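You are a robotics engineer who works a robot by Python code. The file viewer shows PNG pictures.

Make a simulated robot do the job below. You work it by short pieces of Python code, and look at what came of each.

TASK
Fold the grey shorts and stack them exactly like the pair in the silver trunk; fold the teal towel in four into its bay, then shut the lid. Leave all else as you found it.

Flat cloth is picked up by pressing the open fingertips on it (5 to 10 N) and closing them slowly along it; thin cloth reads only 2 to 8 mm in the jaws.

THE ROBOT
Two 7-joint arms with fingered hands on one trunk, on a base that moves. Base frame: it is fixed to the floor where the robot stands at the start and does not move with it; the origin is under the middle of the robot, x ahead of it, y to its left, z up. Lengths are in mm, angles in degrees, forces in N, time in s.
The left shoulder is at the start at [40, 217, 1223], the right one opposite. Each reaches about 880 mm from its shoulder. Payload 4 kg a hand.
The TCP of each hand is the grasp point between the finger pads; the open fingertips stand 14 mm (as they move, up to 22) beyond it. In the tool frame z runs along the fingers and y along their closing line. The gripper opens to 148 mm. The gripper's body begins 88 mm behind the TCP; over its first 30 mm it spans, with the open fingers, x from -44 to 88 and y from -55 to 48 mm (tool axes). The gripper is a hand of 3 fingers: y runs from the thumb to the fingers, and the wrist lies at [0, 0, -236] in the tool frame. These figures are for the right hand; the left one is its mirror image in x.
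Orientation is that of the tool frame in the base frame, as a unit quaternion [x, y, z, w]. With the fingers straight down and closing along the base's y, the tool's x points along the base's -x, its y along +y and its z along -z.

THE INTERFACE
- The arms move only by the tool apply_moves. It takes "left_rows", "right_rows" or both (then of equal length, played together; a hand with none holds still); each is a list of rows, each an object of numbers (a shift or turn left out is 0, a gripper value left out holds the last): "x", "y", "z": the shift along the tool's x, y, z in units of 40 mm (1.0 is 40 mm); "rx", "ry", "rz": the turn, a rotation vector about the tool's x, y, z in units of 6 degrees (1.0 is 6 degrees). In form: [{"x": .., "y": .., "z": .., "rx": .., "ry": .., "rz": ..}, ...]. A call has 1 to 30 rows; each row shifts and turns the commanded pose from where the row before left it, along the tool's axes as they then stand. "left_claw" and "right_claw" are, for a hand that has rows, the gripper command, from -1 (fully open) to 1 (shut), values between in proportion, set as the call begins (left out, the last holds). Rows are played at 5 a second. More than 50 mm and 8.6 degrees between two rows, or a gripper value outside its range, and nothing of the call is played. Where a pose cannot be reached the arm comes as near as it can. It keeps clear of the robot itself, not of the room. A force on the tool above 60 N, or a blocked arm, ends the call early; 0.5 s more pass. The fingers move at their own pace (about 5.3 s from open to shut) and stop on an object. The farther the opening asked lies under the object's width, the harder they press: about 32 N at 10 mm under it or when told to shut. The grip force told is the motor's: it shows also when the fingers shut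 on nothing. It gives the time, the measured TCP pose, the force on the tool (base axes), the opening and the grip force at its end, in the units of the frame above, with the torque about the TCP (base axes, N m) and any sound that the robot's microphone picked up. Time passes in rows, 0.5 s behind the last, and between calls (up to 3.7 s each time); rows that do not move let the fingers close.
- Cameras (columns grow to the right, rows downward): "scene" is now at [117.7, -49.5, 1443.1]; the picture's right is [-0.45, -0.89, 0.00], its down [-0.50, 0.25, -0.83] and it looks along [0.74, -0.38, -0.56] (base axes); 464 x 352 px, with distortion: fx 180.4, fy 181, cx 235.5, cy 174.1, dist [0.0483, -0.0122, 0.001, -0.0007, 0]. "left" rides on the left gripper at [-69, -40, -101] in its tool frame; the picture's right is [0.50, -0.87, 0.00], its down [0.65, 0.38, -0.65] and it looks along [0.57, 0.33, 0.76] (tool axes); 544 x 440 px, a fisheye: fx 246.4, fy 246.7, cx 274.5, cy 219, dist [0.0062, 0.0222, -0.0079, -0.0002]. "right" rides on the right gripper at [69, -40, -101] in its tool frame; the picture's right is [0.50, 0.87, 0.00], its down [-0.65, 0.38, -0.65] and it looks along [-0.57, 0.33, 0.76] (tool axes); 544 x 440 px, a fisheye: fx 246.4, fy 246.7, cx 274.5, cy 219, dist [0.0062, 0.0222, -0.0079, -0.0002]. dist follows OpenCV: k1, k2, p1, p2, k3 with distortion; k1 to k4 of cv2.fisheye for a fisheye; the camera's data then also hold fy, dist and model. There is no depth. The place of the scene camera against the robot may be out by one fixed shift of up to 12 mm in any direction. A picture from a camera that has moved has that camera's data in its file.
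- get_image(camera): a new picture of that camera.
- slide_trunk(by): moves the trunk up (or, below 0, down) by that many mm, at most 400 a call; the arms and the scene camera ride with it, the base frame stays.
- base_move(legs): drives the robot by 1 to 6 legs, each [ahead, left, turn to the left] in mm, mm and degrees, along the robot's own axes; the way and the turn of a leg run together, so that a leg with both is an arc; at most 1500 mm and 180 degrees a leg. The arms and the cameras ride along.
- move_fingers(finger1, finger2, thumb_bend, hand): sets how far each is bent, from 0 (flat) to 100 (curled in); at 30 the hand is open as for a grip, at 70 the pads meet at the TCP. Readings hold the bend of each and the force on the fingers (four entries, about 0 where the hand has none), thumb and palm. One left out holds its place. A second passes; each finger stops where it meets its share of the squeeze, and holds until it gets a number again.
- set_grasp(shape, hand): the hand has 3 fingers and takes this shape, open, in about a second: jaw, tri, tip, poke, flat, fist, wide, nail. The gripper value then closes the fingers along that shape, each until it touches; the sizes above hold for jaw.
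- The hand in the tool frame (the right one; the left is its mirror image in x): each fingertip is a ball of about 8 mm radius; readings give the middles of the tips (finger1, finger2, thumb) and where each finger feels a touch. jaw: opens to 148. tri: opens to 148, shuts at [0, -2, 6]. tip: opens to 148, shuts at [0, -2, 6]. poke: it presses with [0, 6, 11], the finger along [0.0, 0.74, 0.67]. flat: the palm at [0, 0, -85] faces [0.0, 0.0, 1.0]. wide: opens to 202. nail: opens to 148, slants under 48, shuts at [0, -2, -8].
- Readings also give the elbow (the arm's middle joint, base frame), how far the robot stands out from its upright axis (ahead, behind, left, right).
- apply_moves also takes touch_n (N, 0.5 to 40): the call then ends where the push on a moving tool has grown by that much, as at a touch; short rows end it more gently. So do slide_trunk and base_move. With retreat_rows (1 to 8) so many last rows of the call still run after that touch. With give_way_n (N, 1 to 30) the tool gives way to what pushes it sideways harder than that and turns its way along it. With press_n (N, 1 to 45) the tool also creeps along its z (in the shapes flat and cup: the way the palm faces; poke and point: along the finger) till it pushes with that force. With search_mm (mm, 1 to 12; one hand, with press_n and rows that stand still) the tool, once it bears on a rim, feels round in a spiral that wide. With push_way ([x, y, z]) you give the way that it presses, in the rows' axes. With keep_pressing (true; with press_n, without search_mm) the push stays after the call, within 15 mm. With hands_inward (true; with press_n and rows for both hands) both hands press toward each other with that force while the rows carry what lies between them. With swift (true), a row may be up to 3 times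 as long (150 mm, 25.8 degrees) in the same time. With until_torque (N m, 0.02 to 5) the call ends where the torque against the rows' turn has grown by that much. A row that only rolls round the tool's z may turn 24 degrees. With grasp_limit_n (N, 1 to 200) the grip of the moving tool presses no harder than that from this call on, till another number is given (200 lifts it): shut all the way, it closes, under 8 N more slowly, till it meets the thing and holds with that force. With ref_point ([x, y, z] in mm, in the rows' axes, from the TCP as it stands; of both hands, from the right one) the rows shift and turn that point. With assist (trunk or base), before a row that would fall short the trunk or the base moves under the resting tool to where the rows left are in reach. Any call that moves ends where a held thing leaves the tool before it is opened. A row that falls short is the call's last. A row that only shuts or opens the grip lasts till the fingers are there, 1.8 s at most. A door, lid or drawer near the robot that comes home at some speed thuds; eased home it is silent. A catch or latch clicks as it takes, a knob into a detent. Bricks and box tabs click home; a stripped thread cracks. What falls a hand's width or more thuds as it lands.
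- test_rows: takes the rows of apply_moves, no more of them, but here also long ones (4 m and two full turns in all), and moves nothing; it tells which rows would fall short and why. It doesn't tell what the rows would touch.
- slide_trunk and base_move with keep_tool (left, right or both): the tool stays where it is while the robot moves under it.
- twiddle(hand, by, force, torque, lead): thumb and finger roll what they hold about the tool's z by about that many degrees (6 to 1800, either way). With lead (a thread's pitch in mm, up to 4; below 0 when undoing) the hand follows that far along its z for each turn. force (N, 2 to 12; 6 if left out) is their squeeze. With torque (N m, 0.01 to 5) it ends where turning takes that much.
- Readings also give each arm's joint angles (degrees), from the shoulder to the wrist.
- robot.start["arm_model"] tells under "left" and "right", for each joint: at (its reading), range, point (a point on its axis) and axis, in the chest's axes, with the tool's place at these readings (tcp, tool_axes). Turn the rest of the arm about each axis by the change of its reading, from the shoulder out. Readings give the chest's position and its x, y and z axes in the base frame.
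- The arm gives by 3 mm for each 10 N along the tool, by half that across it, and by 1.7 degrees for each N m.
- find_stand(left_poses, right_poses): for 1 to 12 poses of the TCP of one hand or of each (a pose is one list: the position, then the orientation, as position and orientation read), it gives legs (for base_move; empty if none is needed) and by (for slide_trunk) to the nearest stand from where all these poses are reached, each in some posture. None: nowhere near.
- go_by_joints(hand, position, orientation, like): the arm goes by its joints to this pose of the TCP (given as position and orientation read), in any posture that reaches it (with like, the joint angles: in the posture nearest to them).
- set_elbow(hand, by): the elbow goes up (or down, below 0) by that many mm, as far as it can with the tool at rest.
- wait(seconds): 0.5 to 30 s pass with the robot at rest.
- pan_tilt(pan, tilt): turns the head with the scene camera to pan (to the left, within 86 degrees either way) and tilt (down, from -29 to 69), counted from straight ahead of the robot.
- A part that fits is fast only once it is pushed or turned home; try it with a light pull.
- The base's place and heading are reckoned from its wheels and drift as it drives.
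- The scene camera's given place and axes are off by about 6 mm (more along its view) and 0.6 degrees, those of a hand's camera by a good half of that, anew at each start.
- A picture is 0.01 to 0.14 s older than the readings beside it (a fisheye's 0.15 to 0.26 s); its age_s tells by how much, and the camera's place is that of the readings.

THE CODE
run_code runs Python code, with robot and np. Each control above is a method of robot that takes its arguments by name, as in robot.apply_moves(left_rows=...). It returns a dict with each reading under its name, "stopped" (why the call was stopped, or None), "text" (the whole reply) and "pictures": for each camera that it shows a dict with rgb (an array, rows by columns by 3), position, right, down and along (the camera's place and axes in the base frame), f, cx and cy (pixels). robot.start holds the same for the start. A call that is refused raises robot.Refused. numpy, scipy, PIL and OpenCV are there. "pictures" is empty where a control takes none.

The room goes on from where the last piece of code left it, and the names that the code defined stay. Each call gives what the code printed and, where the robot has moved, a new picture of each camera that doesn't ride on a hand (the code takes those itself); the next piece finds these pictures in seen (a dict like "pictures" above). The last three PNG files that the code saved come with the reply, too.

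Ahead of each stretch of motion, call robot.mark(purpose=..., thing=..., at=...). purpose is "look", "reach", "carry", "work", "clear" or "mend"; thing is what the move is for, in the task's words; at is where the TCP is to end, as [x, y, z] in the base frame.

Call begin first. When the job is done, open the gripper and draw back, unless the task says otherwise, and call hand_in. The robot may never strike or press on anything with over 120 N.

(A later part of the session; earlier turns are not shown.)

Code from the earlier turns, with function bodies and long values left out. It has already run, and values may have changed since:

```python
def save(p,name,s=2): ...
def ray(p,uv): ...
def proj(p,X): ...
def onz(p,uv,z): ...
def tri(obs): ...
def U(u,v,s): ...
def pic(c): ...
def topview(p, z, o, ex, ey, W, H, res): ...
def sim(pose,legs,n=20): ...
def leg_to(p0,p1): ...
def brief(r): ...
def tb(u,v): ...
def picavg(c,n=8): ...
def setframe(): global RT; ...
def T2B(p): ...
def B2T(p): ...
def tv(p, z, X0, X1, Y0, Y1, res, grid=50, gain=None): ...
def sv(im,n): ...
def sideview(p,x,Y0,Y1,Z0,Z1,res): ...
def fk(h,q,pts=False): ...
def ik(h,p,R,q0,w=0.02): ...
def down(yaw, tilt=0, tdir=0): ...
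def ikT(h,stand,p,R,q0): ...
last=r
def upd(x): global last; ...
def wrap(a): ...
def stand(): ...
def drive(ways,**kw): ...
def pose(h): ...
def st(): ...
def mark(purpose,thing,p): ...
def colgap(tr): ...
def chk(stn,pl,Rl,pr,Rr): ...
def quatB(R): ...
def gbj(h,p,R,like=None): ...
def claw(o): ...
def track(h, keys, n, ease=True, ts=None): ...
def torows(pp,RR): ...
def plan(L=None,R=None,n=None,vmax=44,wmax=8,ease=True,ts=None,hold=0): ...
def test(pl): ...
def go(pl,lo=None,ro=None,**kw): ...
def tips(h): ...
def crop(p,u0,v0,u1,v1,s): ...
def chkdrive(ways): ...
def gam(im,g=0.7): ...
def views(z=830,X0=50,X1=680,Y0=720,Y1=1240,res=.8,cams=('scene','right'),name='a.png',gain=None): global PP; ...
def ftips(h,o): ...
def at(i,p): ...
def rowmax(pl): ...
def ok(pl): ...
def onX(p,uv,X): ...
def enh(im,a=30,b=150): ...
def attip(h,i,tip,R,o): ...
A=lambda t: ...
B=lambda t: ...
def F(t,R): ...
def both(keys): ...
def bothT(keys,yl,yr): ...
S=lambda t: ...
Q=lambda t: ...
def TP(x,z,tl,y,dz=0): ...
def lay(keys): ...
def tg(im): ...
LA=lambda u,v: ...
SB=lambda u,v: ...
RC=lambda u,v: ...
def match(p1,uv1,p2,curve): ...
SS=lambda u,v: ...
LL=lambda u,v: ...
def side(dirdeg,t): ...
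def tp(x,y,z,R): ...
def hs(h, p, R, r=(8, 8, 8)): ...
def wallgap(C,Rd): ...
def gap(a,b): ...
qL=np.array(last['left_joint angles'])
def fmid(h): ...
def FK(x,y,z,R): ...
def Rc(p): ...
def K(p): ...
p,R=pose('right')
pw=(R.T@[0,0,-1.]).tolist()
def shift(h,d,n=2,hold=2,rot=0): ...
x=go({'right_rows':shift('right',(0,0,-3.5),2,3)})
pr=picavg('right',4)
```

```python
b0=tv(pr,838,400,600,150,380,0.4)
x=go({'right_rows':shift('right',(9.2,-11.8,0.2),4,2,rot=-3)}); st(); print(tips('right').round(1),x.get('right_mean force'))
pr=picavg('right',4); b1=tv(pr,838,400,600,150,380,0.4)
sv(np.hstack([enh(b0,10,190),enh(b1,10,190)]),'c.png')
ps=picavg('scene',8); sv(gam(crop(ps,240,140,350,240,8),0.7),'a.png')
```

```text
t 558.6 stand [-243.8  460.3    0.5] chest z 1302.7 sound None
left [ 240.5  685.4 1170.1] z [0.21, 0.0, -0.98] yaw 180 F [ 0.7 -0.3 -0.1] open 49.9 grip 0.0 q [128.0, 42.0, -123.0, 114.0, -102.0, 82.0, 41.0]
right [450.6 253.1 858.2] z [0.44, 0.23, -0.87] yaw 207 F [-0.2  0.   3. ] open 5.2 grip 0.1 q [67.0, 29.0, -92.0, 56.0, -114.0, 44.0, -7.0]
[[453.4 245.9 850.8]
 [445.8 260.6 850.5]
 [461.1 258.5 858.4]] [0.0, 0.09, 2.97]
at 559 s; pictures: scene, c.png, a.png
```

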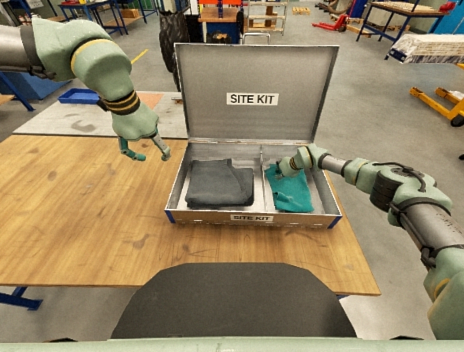

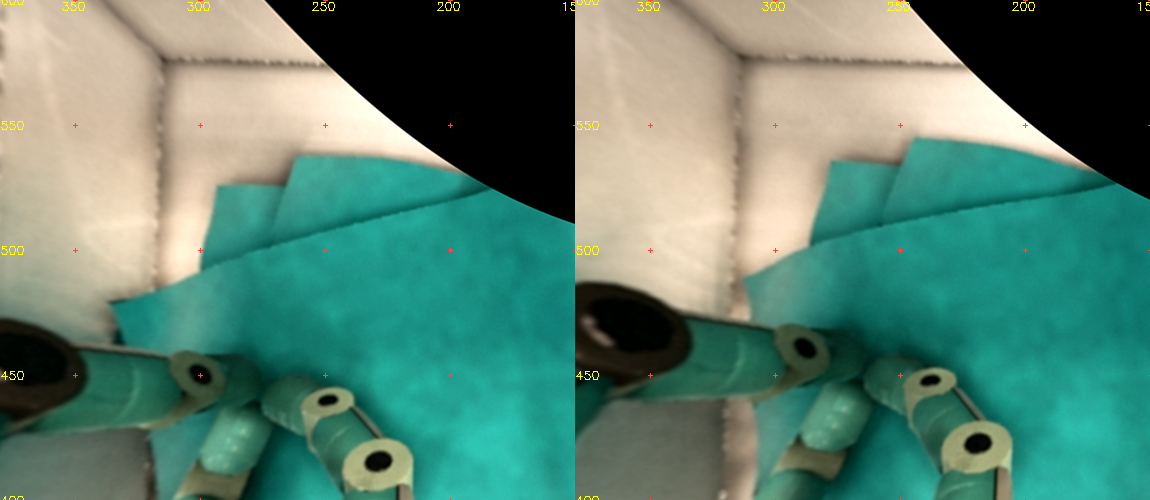

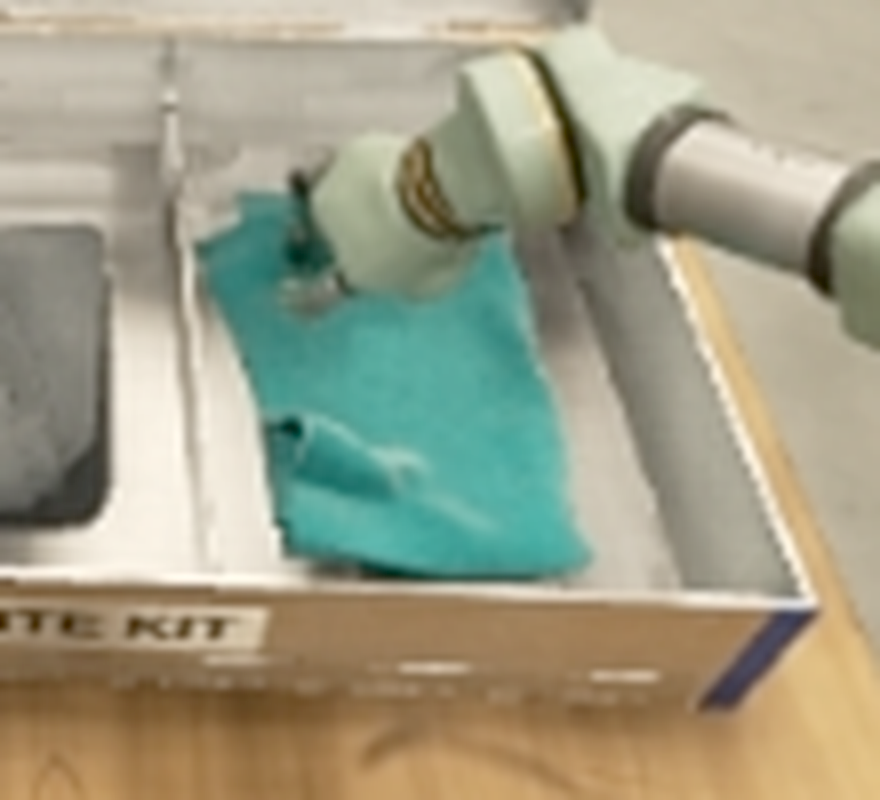

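```python
ps=picavg('scene',12); pl_=picavg('left',4)
sv(np.hstack([enh(tv(ps,842,200,600,60,380,0.5),10,200),enh(tv(pl_,842,200,600,60,380,0.5),10,200)]),'c.png')
stn=(*stand(),last['chest position'][2])
sR=hs('right',*pose('right'))
out=[]
for yaw in (190,200,210,220,230):
    for tilt in (14,18,22,26):
        for td in (-110,-90,-70):
            R=down(yaw,tilt,td); p,_=tp(280,262,852,R); s_=hs('left',p,R,(16,16,16))
            w=wallgap(*s_); g=gap(s_,sR); cam=s_[0][-2,2]-24-875
            q,e=ikT('left',stn,p,R,qL)[:2]
            out.append((min(w*2,g,cam),yaw,tilt,td,round(w),round(g),round(cam),q.round(),round(e,1)))
for o in sorted(out,key=lambda o:-o[0])[:14]: print(o[1:])
```

```text
(210, 18, -90, 17, 38, 36, array([  71.,  -20., -111.,   33.,  -92.,   62.,   62.]), np.float64(0.0))
(200, 14, -70, 16, 32, 46, array([  73.,  -21., -115.,   38.,  -99.,   61.,   63.]), np.float64(0.0))
(210, 22, -110, 18, 30, 29, array([  66.,  -21.,  -91.,   23., -105.,   74.,   47.]), np.float64(5.7))
(200, 18, -70, 15, 39, 39, array([  73.,  -17., -114.,   46., -101.,   56.,   69.]), np.float64(0.0))
(210, 14, -70, 14, 32, 45, array([  73.,  -21., -115.,   38.,  -99.,   62.,   73.]), np.float64(0.0))
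(210, 22, -90, 17, 44, 27, array([  71.,  -16., -109.,   39.,  -91.,   58.,   64.]), np.float64(0.0))
(210, 18, -70, 14, 47, 37, array([  73.,  -17., -113.,   46., -102.,   56.,   79.]), np.float64(0.0))
(200, 22, -70, 13, 41, 32, array([  73.,  -13., -112.,   51., -105.,   51.,   74.]), np.float64(0.0))
(200, 18, -90, 13, 36, 36, array([  71.,  -20., -111.,   33.,  -92.,   62.,   52.]), np.float64(0.0))
(210, 22, -70, 13, 49, 29, array([  73.,  -13., -112.,   51., -105.,   52.,   84.]), np.float64(0.0))
(200, 18, -110, 13, 25, 36, array([  66.,  -21.,  -91.,   26., -112.,   75.,   42.]), np.float64(7.4))
(210, 18, -110, 20, 25, 37, array([  66.,  -21.,  -90.,   26., -112.,   75.,   52.]), np.float64(7.4))
(200, 14, -90, 15, 25, 44, array([  66.,  -21.,  -91.,   31., -120.,   74.,   50.]), np.float64(2.5))
(210, 14, -90, 17, 25, 43, array([  66.,  -21.,  -91.,   31., -120.,   74.,   60.]), np.float64(2.5))
at 559 s; pictures: c.png
```

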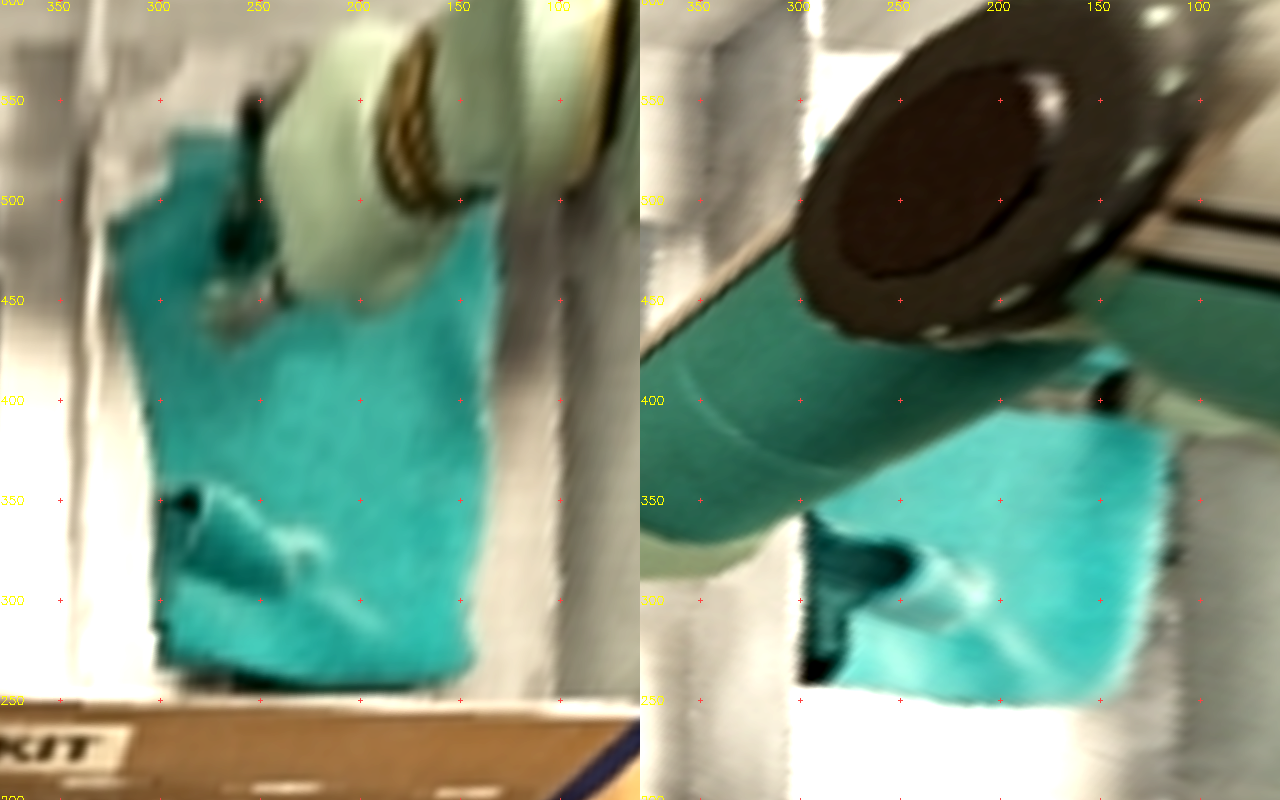

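```python
out=[]
for o in (40,50,60):
  r_=8+o/2
  for tilt in (20,25,30):
    for td in (-40,-30,-20,-10,0):
        R=down(180+td,tilt,td)
        # left finger tip at (281,280)
        f=[np.array([.866*r_,.5*r_,6]),np.array([-.866*r_,.5*r_,6])]
        f.sort(key=lambda v:-(R@v)[1])
        p=np.array([283,278,852.])-R@f[0]; s_=hs('left',p,R,(r_,)*3)
        w=wallgap(*s_); g=gap(s_,sR)
        q,e=ikT('left',stn,p,R,qL)[:2]
        out.append((min(w*1.5,g),o,tilt,td,round(w),round(g),(p+R@f[1]).round(),s_[0][2].round(),q.round(),round(e,1)))
for o in sorted(out,key=lambda o:-o[0])[:18]: print(o[1:])
```

```text
(40, 25, 0, 13, 20, array([283., 230., 852.]), array([321., 254., 870.]), array([  62.,  -21.,  -95.,   50., -162.,   82.,   57.]), np.float64(8.5))
(50, 20, -20, 12, 20, array([263., 224., 852.]), array([317., 235., 869.]), array([  62.,  -21.,  -91.,   46., -154.,   78.,   32.]), np.float64(2.4))
(50, 25, -10, 12, 18, array([273., 222., 852.]), array([322., 242., 873.]), array([  61.,  -21.,  -93.,   49., -162.,   80.,   47.]), np.float64(3.5))
(60, 20, -20, 16, 17, array([260., 216., 852.]), array([322., 229., 871.]), array([  62.,  -21.,  -90.,   47., -154.,   78.,   33.]), np.float64(4.5))
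(40, 20, 0, 16, 17, array([283., 230., 852.]), array([322., 254., 866.]), array([  61.,  -21.,  -90.,   47., -160.,   83.,   51.]), np.float64(11.3))
(40, 20, -10, 12, 19, array([275., 230., 852.]), array([318., 247., 866.]), array([  62.,  -21.,  -90.,   47., -158.,   81.,   42.]), np.float64(5.7))
(60, 25, -20, 11, 21, array([260., 216., 852.]), array([320., 229., 876.]), array([  67.,  -21., -104.,   50., -147.,   71.,   46.]), np.float64(0.1))
(40, 25, -10, 10, 21, array([275., 230., 852.]), array([316., 248., 870.]), array([  61.,  -21.,  -93.,   49., -162.,   81.,   47.]), np.float64(1.4))
(50, 25, 0, 15, 15, array([283., 221., 852.]), array([328., 249., 873.]), array([  62.,  -21.,  -95.,   50., -162.,   82.,   57.]), np.float64(10.5))
(50, 20, -10, 16, 15, array([273., 222., 852.]), array([324., 242., 869.]), array([  62.,  -21.,  -90.,   47., -158.,   80.,   42.]), np.float64(7.9))
(50, 25, -20, 10, 23, array([263., 224., 852.]), array([315., 236., 873.]), array([  70.,  -21., -111.,   52., -140.,   67.,   51.]), np.float64(0.0))
(60, 25, -10, 14, 14, array([272., 213., 852.]), array([328., 237., 876.]), array([  61.,  -21.,  -93.,   49., -162.,   79.,   47.]), np.float64(5.6))
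(50, 20, 0, 20, 12, array([283., 221., 852.]), array([330., 249., 869.]), array([  62.,  -21.,  -90.,   47., -160.,   82.,   51.]), np.float64(13.5))
(40, 20, -20, 8, 23, array([266., 232., 852.]), array([312., 242., 866.]), array([  64.,  -21.,  -94.,   46., -150.,   77.,   34.]), np.float64(0.4))
(60, 30, 0, 8, 14, array([283., 212., 852.]), array([332., 245., 880.]), array([  64.,  -21., -101.,   52., -162.,   79.,   65.]), np.float64(11.0))
(60, 20, -10, 20, 11, array([272., 213., 852.]), array([330., 236., 871.]), array([  62.,  -21.,  -90.,   47., -158.,   80.,   42.]), np.float64(10.1))
(60, 25, 0, 17, 10, array([283., 212., 852.]), array([335., 245., 876.]), array([  62.,  -21.,  -95.,   50., -162.,   81.,   57.]), np.float64(12.6))
(50, 20, -30, 7, 28, array([254., 229., 852.]), array([309., 230., 869.]), array([  71.,  -21., -110.,   49., -129.,   64.,   33.]), np.float64(0.1))
at 559 s; pictures: none, as the robot has not moved
```

```python
o=52; r_=8+o/2
RL=down(157,24,-23)
f=[np.array([.866*r_,.5*r_,6]),np.array([-.866*r_,.5*r_,6])]; f.sort(key=lambda v:-(RL@v)[1])
pA=np.array([286,278,858.])-RL@f[0]; print(pA,(pA+RL@f[1]),pA+RL@[0,-r_,6])
keys=[((262,470,1085),down(170,19,-25)),((276,315,965),down(160,23,-28)),(pA+[-5,22,42],RL),(pA,RL)]
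pp,RR=track('left',keys,22)
for p,R in list(zip(pp,RR))[8:]:
    s_=hs('left',p,R,(r_,)*3); print(p.round(),round(wallgap(*s_)),round(gap(s_,sR)),round(s_[0][-2,2]-24))
plL=plan(L=keys,n=22); ok(plL)
```

```text
[286.5 245.8 870.4] [263.  223.8 858. ] [317.4 232.7 878.7]
[ 258.  515. 1108.] 167 241 1195
[ 260.  489. 1095.] 155 216 1181
[ 263.  462. 1080.] 142 190 1166
[ 265.  435. 1064.] 128 166 1150
[ 267.  409. 1046.] 112 139 1132
[ 270.  384. 1027.] 94 111 1113
[ 272.  361. 1007.] 78 86 1094
[274. 338. 987.] 63 64 1074
[276. 318. 967.] 49 48 1055
[278. 299. 949.] 35 37 1038
[280. 282. 931.] 23 28 1021
[281. 268. 913.] 12 20 1005
[283. 258. 897.] 11 18 989
[285. 251. 882.] 11 17 974
[287. 246. 870.] 12 19 962
rows {'left_rows': 22} {'left_rows': (np.float64(31.8), np.float64(1.8))}
at 559 s; pictures: scene
```

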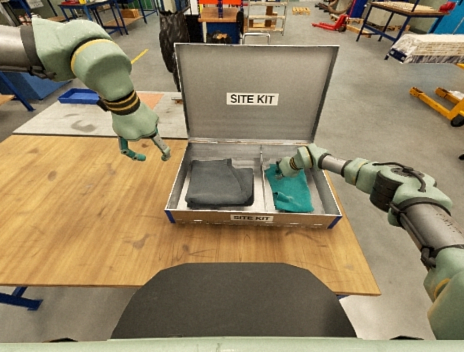

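```python
mark('reach','teal towel: hold its front band down',pA+[0,0,-6])
plL=plan(L=keys[:3],n=17)
if ok(plL):
    x=go(plL,lo=o); st(); print(tips('left').round(1)); print(tips('right').round(1))
    ps=picavg('scene',8); sv(gam(crop(ps,200,130,350,250,7),0.7),'a.png')
    pl_=picavg('left',3); save(pl_,'b.png',2)
    sv(enh(tv(pl_,844,180,600,60,380,0.4),10,200),'c.png')
```

```text
rows {'left_rows': 17} {'left_rows': (np.float64(37.2), np.float64(2.2))} 
t 562.6 stand [-243.8  460.3    0.5] chest z 1301.7 sound None
left [281.4 267.  912.2] z [0.38, -0.16, -0.91] yaw 157 F [-0.5  0.1 -0.3] open 51.3 grip 0.1 q [85.0, -17.0, -120.0, 68.0, -128.0, 62.0, 59.0]
right [450.7 251.4 858.2] z [0.44, 0.23, -0.87] yaw 207 F [ 0.7 -0.6  2.9] open 5.5 grip 0.1 q [68.0, 29.0, -92.0, 57.0, -114.0, 44.0, -7.0]
[[280.3 298.8 899.6]
 [258.  245.3 900. ]
 [312.2 254.4 921. ]]
[[453.2 242.7 850. ]
 [446.  259.  850.5]
 [461.2 256.9 858.4]]
at 563 s; pictures: scene, a.png, b.png, c.png
```

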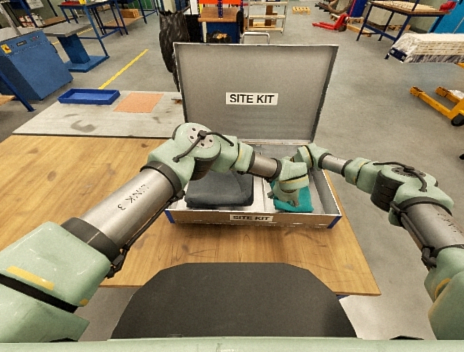

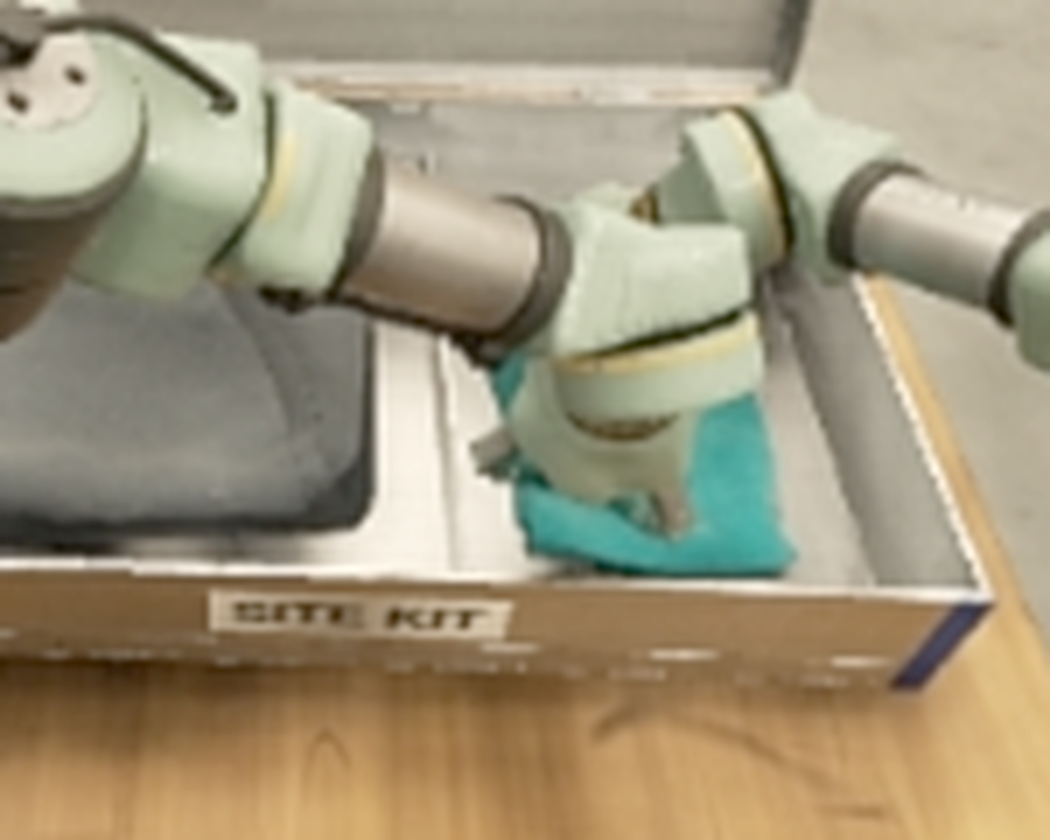

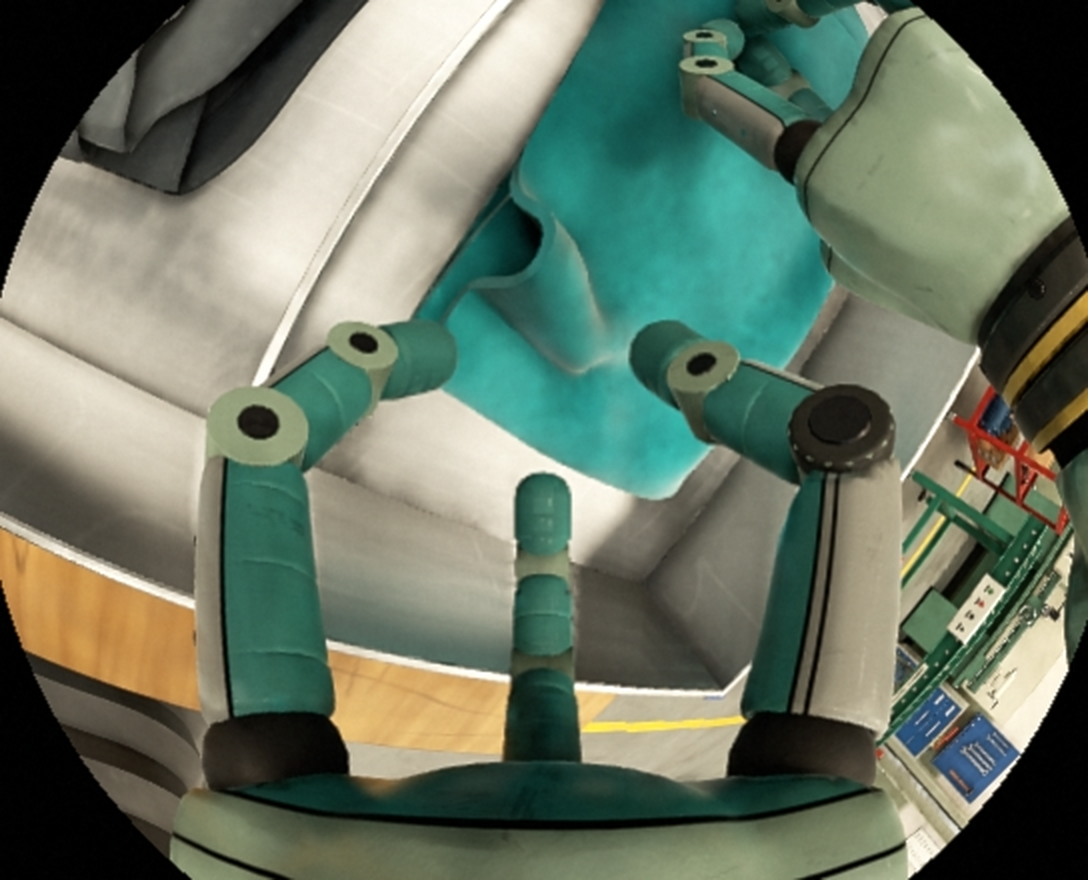

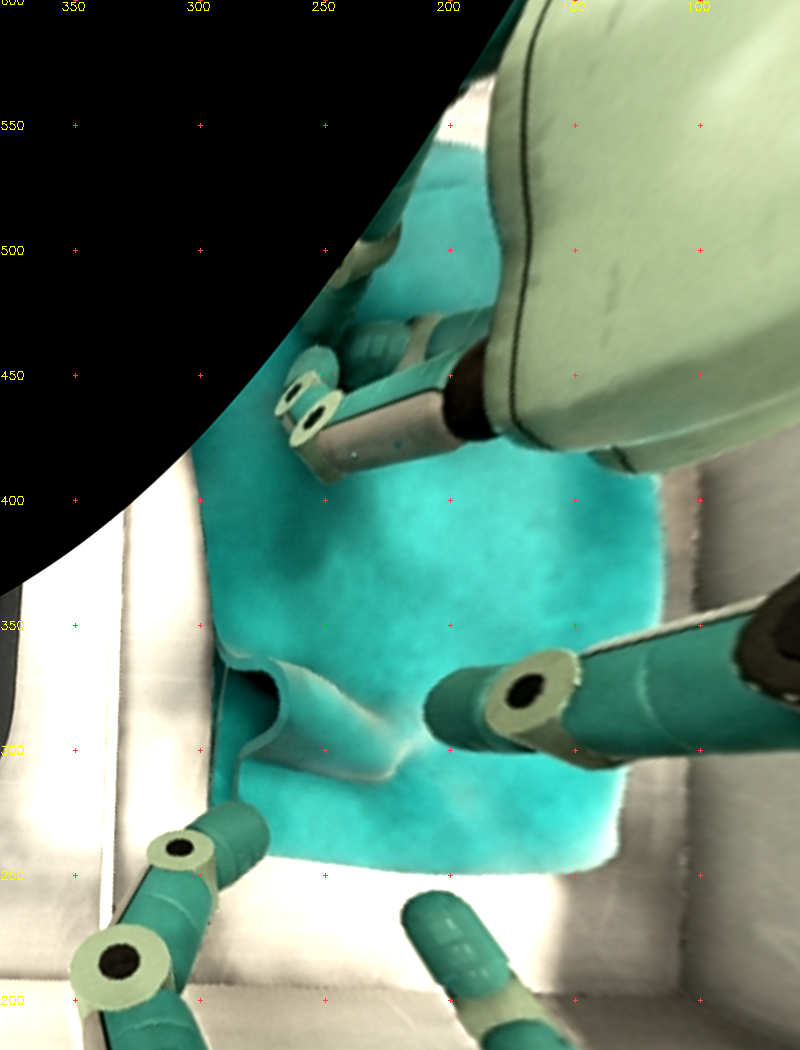

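```python
RL=down(160,24,-22)
f=[np.array([.866*r_,.5*r_,6]),np.array([-.866*r_,.5*r_,6])]; f.sort(key=lambda v:-(RL@v)[1])
pA=np.array([284,277,849.])-RL@f[0]; print(pA,(pA+RL@f[1]),pA+RL@[0,-r_,6])
plL=plan(L=[(pA+[0,2,20],RL),(pA,RL)],n=9,hold=2)
if ok(plL):
    x=go(plL,touch_n=6); st(); print(tips('left').round(1),x.get('left_mean force')); print(tips('right').round(1))
    pl_=picavg('left',3); save(pl_,'b.png',2)
    sv(enh(tv(pl_,844,180,600,60,380,0.4),10,200),'c.png')
```

```text
[286.2 245.  861.8] [263.7 221.7 849.8] [317.7 233.6 870.1]
rows {'left_rows': 11} {'left_rows': (np.float64(7.8), np.float64(0.7))} 
t 565.6 stand [-243.8  460.3    0.5] chest z 1303.4 sound None
left [286.9 244.1 862. ] z [0.38, -0.15, -0.91] yaw 160 F [0.3 0.3 0.6] open 52.5 grip 0.0 q [74.0, -22.0, -118.0, 52.0, -130.0, 61.0, 54.0]
right [450.7 251.2 858.3] z [0.44, 0.23, -0.87] yaw 207 F [ 0.6 -0.6  2.9] open 4.9 grip 0.0 q [67.0, 29.0, -92.0, 56.0, -114.0, 44.0, -7.0]
[[285.1 276.  849.5]
 [264.5 221.1 850.3]
 [318.4 233.2 870.8]] [-0.21, -0.17, 0.75]
[[453.2 242.5 850.1]
 [445.9 258.8 850.6]
 [461.1 256.6 858.5]]
at 566 s; pictures: scene, b.png, c.png
```

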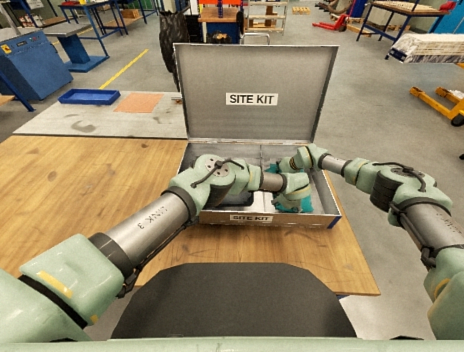

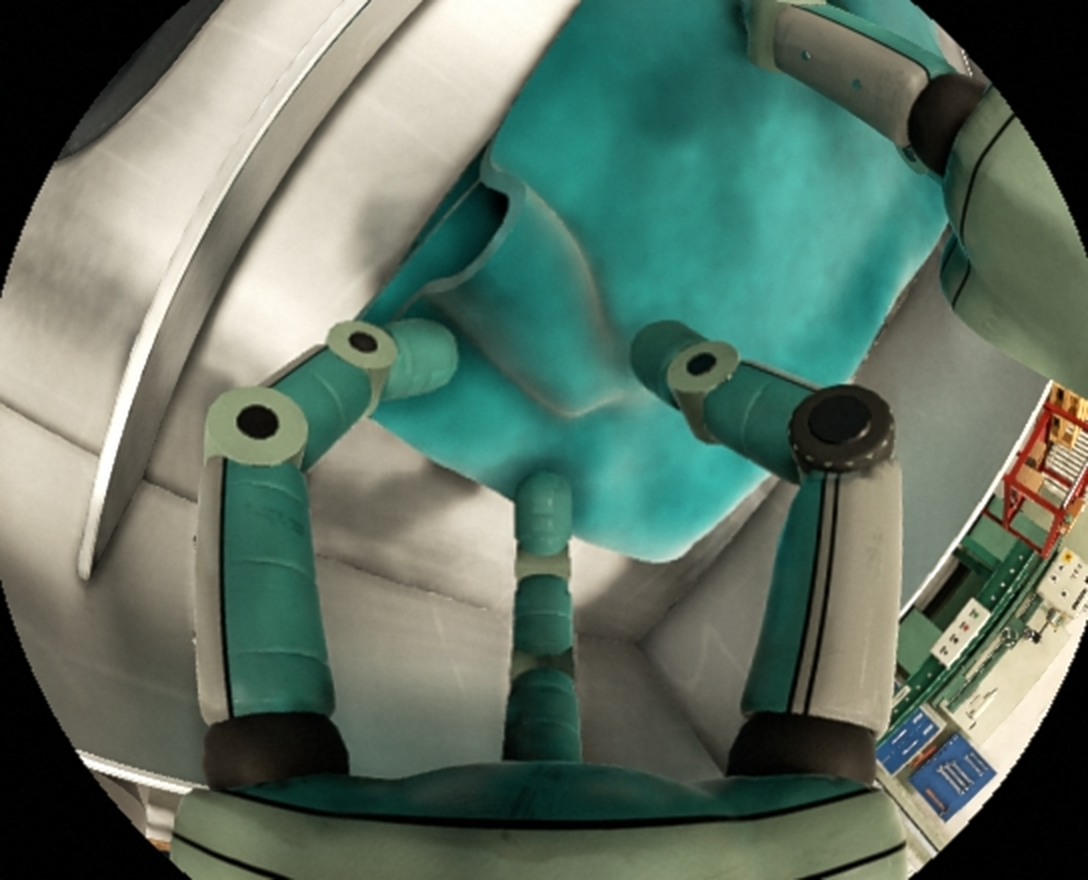

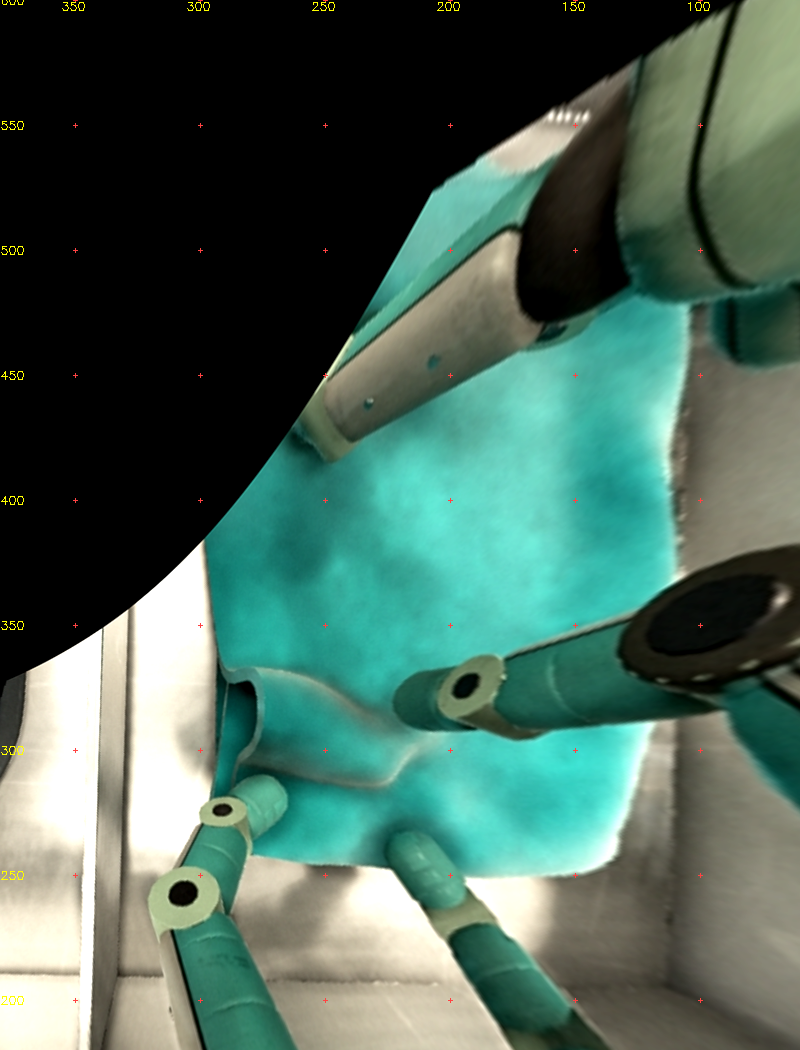

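```python
x=go({'left_rows':shift('left',(0,0,-4.5),2,2)}); st(); print(tips('left').round(1),x.get('left_mean force'),x['left_finger forces'])
pl_=picavg('left',3); save(pl_,'b.png',2)
pr=picavg('right',4); b0=tv(pr,838,400,600,130,360,0.4)
```

```text
t 566.5 stand [-243.8  460.3    0.5] chest z 1303.4 sound None
left [286.9 244.3 858.3] z [0.38, -0.15, -0.91] yaw 160 F [-0.3  0.2  3.3] open 51.9 grip 0.0 q [74.0, -22.0, -118.0, 51.0, -130.0, 61.0, 54.0]
right [450.5 251.4 858.5] z [0.44, 0.23, -0.87] yaw 207 F [ 0.6 -0.6  2.4] open 5.2 grip 0.1 q [67.0, 29.0, -92.0, 56.0, -114.0, 44.0, -7.0]
[[285.1 276.1 845.9]
 [265.5 221.1 846.2]
 [318.3 233.4 867.1]] [0.12, -0.25, 2.91] [0.0, 0.0, 0.0, 0.1, 0.0, 0.1]
at 567 s; pictures: scene, b.png
```

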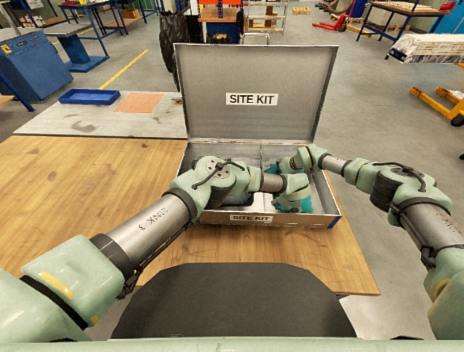

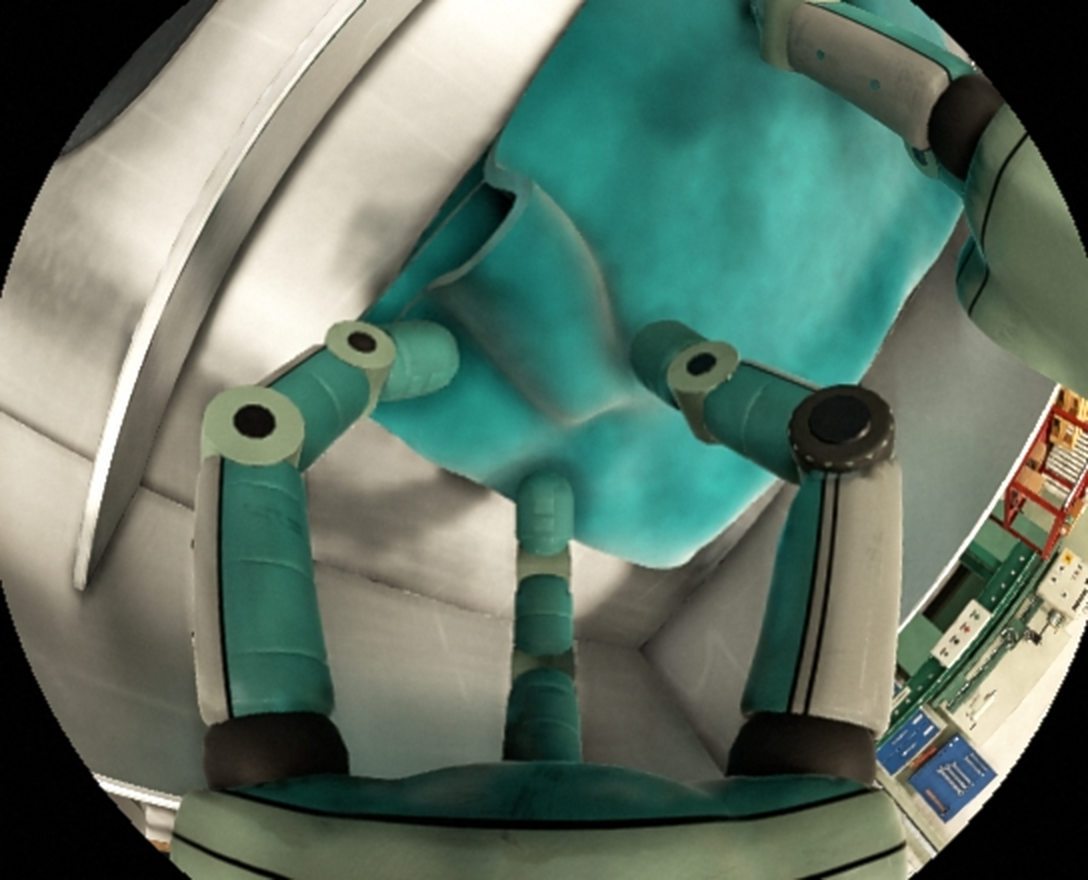

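```python
x=go({'left_rows':shift('left',(0,0,-4.5),2,1)}); print(tips('left').round(1),x['left_contact_force'])
mark('work','teal towel: stroke the top layer straight',pose('right')[0]+[30,-28,0])
x=go({'right_rows':shift('right',(13,-9.5,0),4,2,rot=-3)}); st(); print(tips('right').round(1),x.get('right_mean force'))
pr=picavg('right',4); b1=tv(pr,838,400,600,130,360,0.4)
sv(np.hstack([enh(b0,10,190),enh(b1,10,190)]),'c.png')
pl_=picavg('left',3); save(pl_,'b.png',2)
```

```text
[[285.5 275.5 844.9]
 [264.4 220.9 844.6]
 [318.5 233.4 864.7]] [0.7, -0.9, 8.2]
t 569.3 stand [-243.7  460.4    0.5] chest z 1303.4 sound None
left [287.3 244.1 856.2] z [0.38, -0.15, -0.91] yaw 160 F [ 1.4 -0.7  8.8] open 52.2 grip 0.0 q [73.0, -22.0, -118.0, 50.0, -130.0, 60.0, 53.0]
right [463.7 241.8 858.3] z [0.46, 0.2, -0.87] yaw 204 F [-1.2  0.5  2.8] open 5.2 grip 0.0 q [67.0, 27.0, -92.0, 52.0, -113.0, 44.0, -8.0]
[[465.4 234.  850.2]
 [459.4 249.6 850.6]
 [474.4 246.6 858.5]] [0.95, -0.69, 2.89]
at 569 s; pictures: scene, c.png, b.png
```

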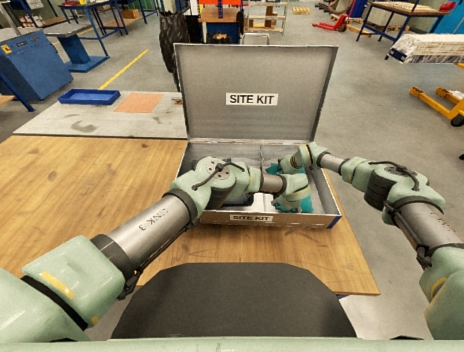

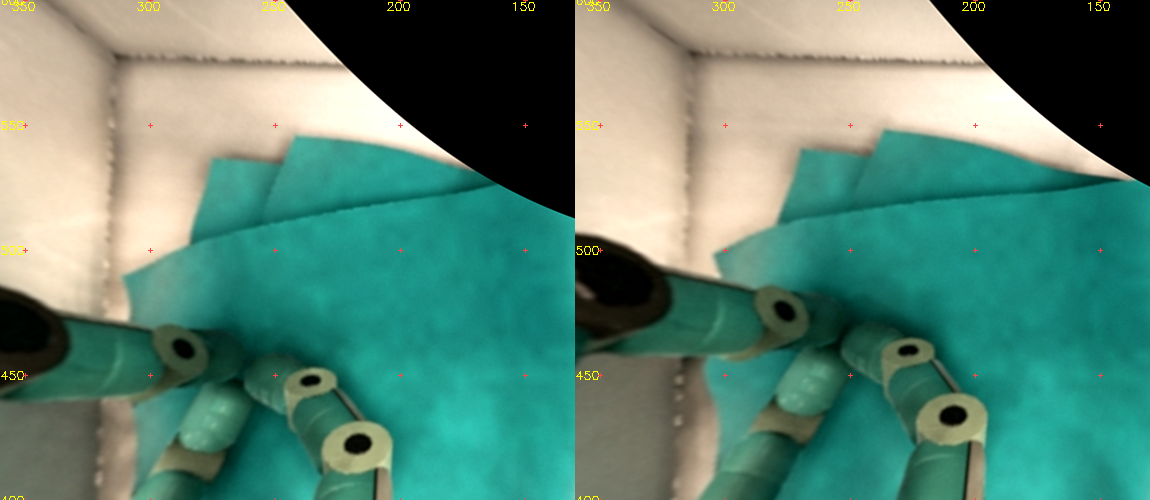

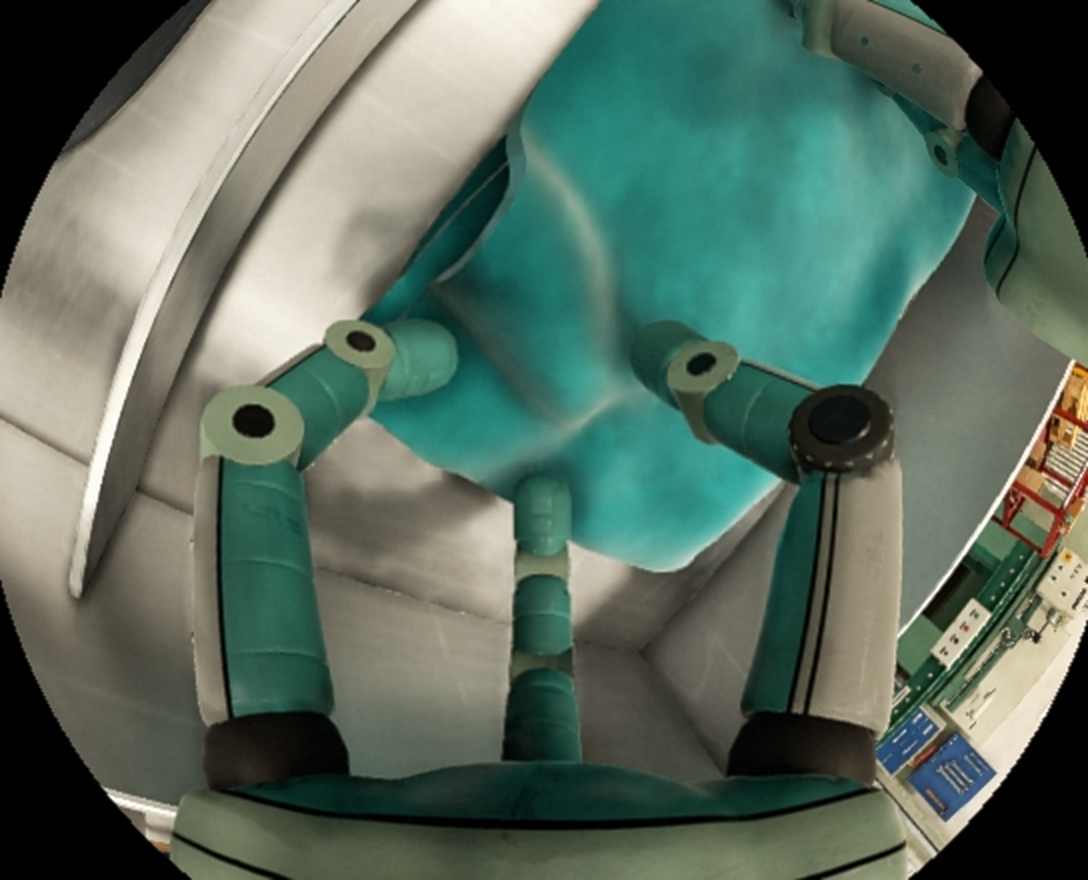

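```python
b0=b1
x=go({'right_rows':shift('right',(22,-5,0),5,2,rot=-3)}); st(); print(tips('right').round(1),x.get('right_mean force'))
pr=picavg('right',4); b1=tv(pr,838,400,600,130,360,0.4)
sv(np.hstack([enh(b0,10,190),enh(b1,10,190)]),'c.png')
pl_=picavg('left',3); save(pl_,'b.png',2); save(pr,'a.png',2)
```

```text
t 571.4 stand [-243.8  460.3    0.5] chest z 1303.4 sound None
left [287.4 244.2 856.6] z [0.38, -0.15, -0.91] yaw 160 F [ 1.7 -0.9  9.1] open 51.6 grip 0.0 q [73.0, -22.0, -118.0, 51.0, -130.0, 60.0, 53.0]
right [484.8 236.6 858.5] z [0.47, 0.18, -0.86] yaw 201 F [-1.3 -0.5  2.8] open 4.9 grip 0.1 q [67.0, 23.0, -90.0, 42.0, -109.0, 44.0, -12.0]
[[486.8 227.9 850.7]
 [481.  244.2 850.4]
 [495.8 240.8 858.8]] [1.42, -0.01, 2.85]
at 571 s; pictures: scene, c.png, b.png, a.png
```

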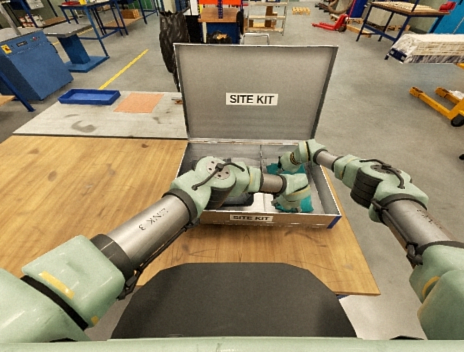

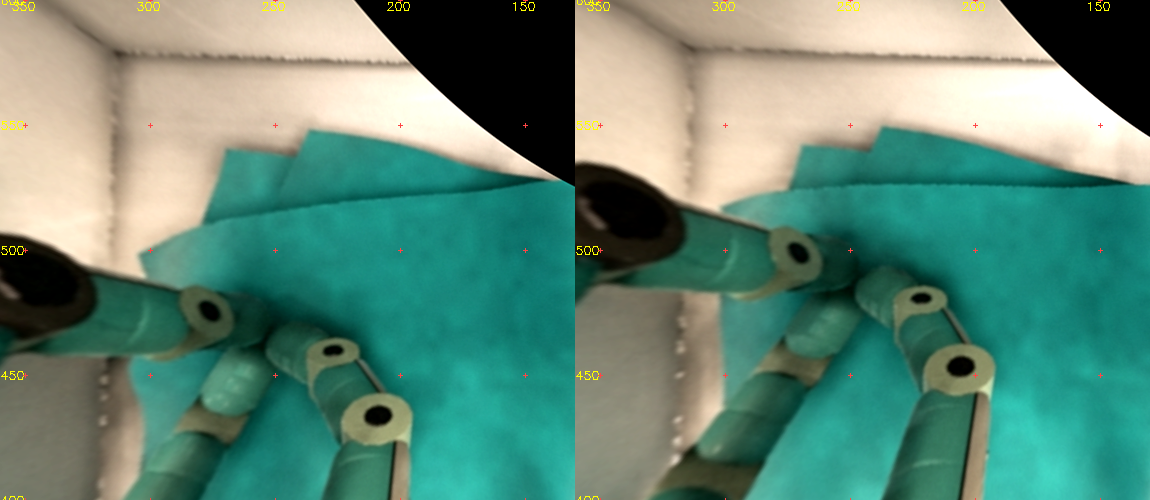

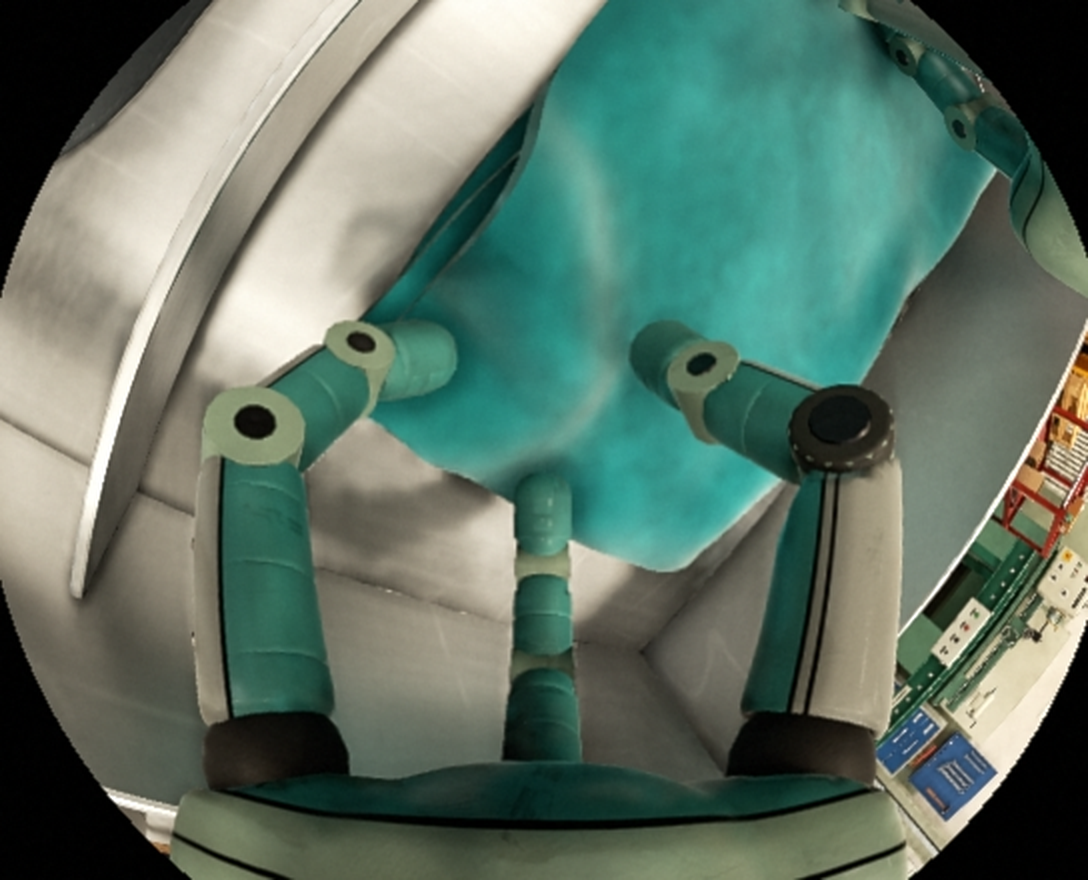

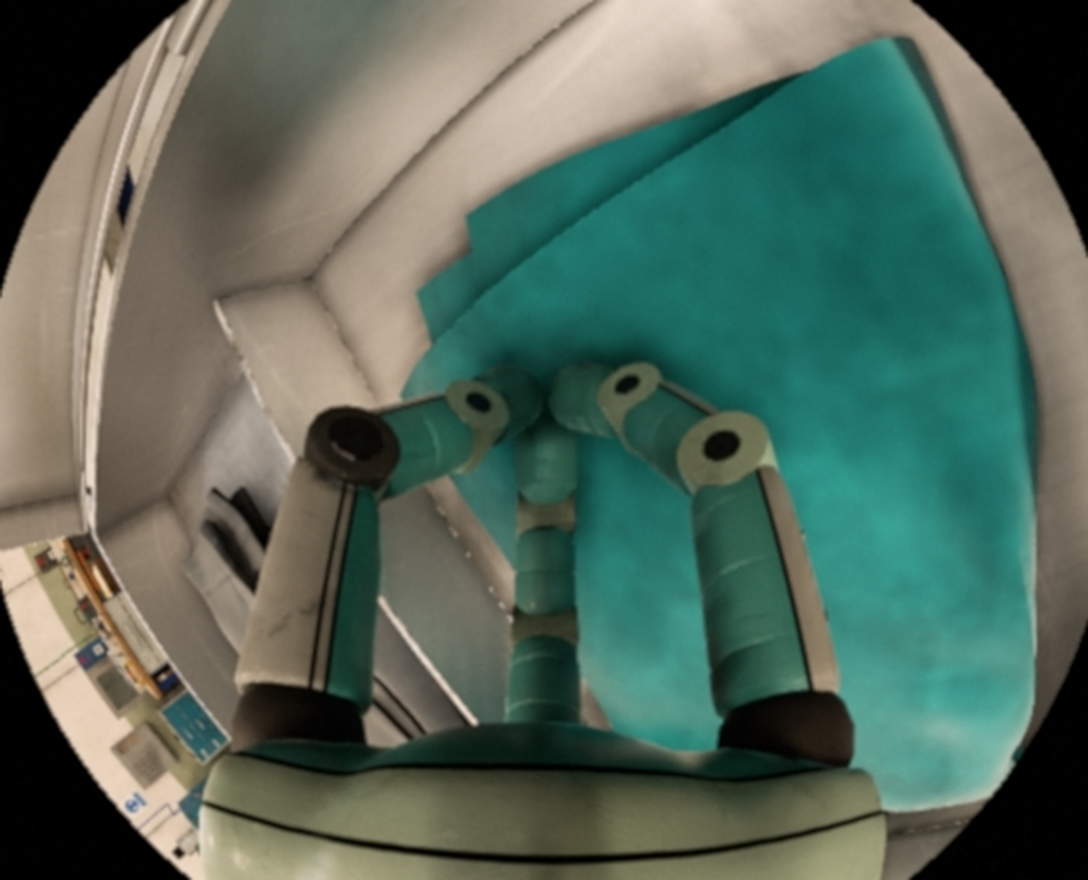

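```python
b0=b1
x=go({'right_rows':shift('right',(7,-19,0.6),5,2,rot=0)}); st(); print(tips('right').round(1),x.get('right_mean force'))
pr=picavg('right',4); b1=tv(pr,838,400,600,130,360,0.4)
sv(np.hstack([enh(b0,10,190),enh(b1,10,190)]),'c.png')
pl_=picavg('left',3); save(pl_,'b.png',2); save(pr,'a.png',2)
```

```text
t 573.4 stand [-243.7  460.4    0.5] chest z 1303.4 sound None
left [287.6 243.8 856.5] z [0.38, -0.15, -0.91] yaw 160 F [ 2.  -1.4  8.6] open 53.1 grip 0.1 q [73.0, -22.0, -118.0, 50.0, -130.0, 60.0, 53.0]
right [493.2 217.5 858.2] z [0.47, 0.18, -0.86] yaw 201 F [-1.1  0.7  2.4] open 5.8 grip 0.0 q [67.0, 22.0, -87.0, 34.0, -104.0, 45.0, -22.0]
[[495.2 208.8 850.4]
 [487.7 225.7 852.2]
 [504.2 221.7 858.5]] [0.71, -0.73, 2.58]
at 573 s; pictures: scene, c.png, b.png, a.png
```

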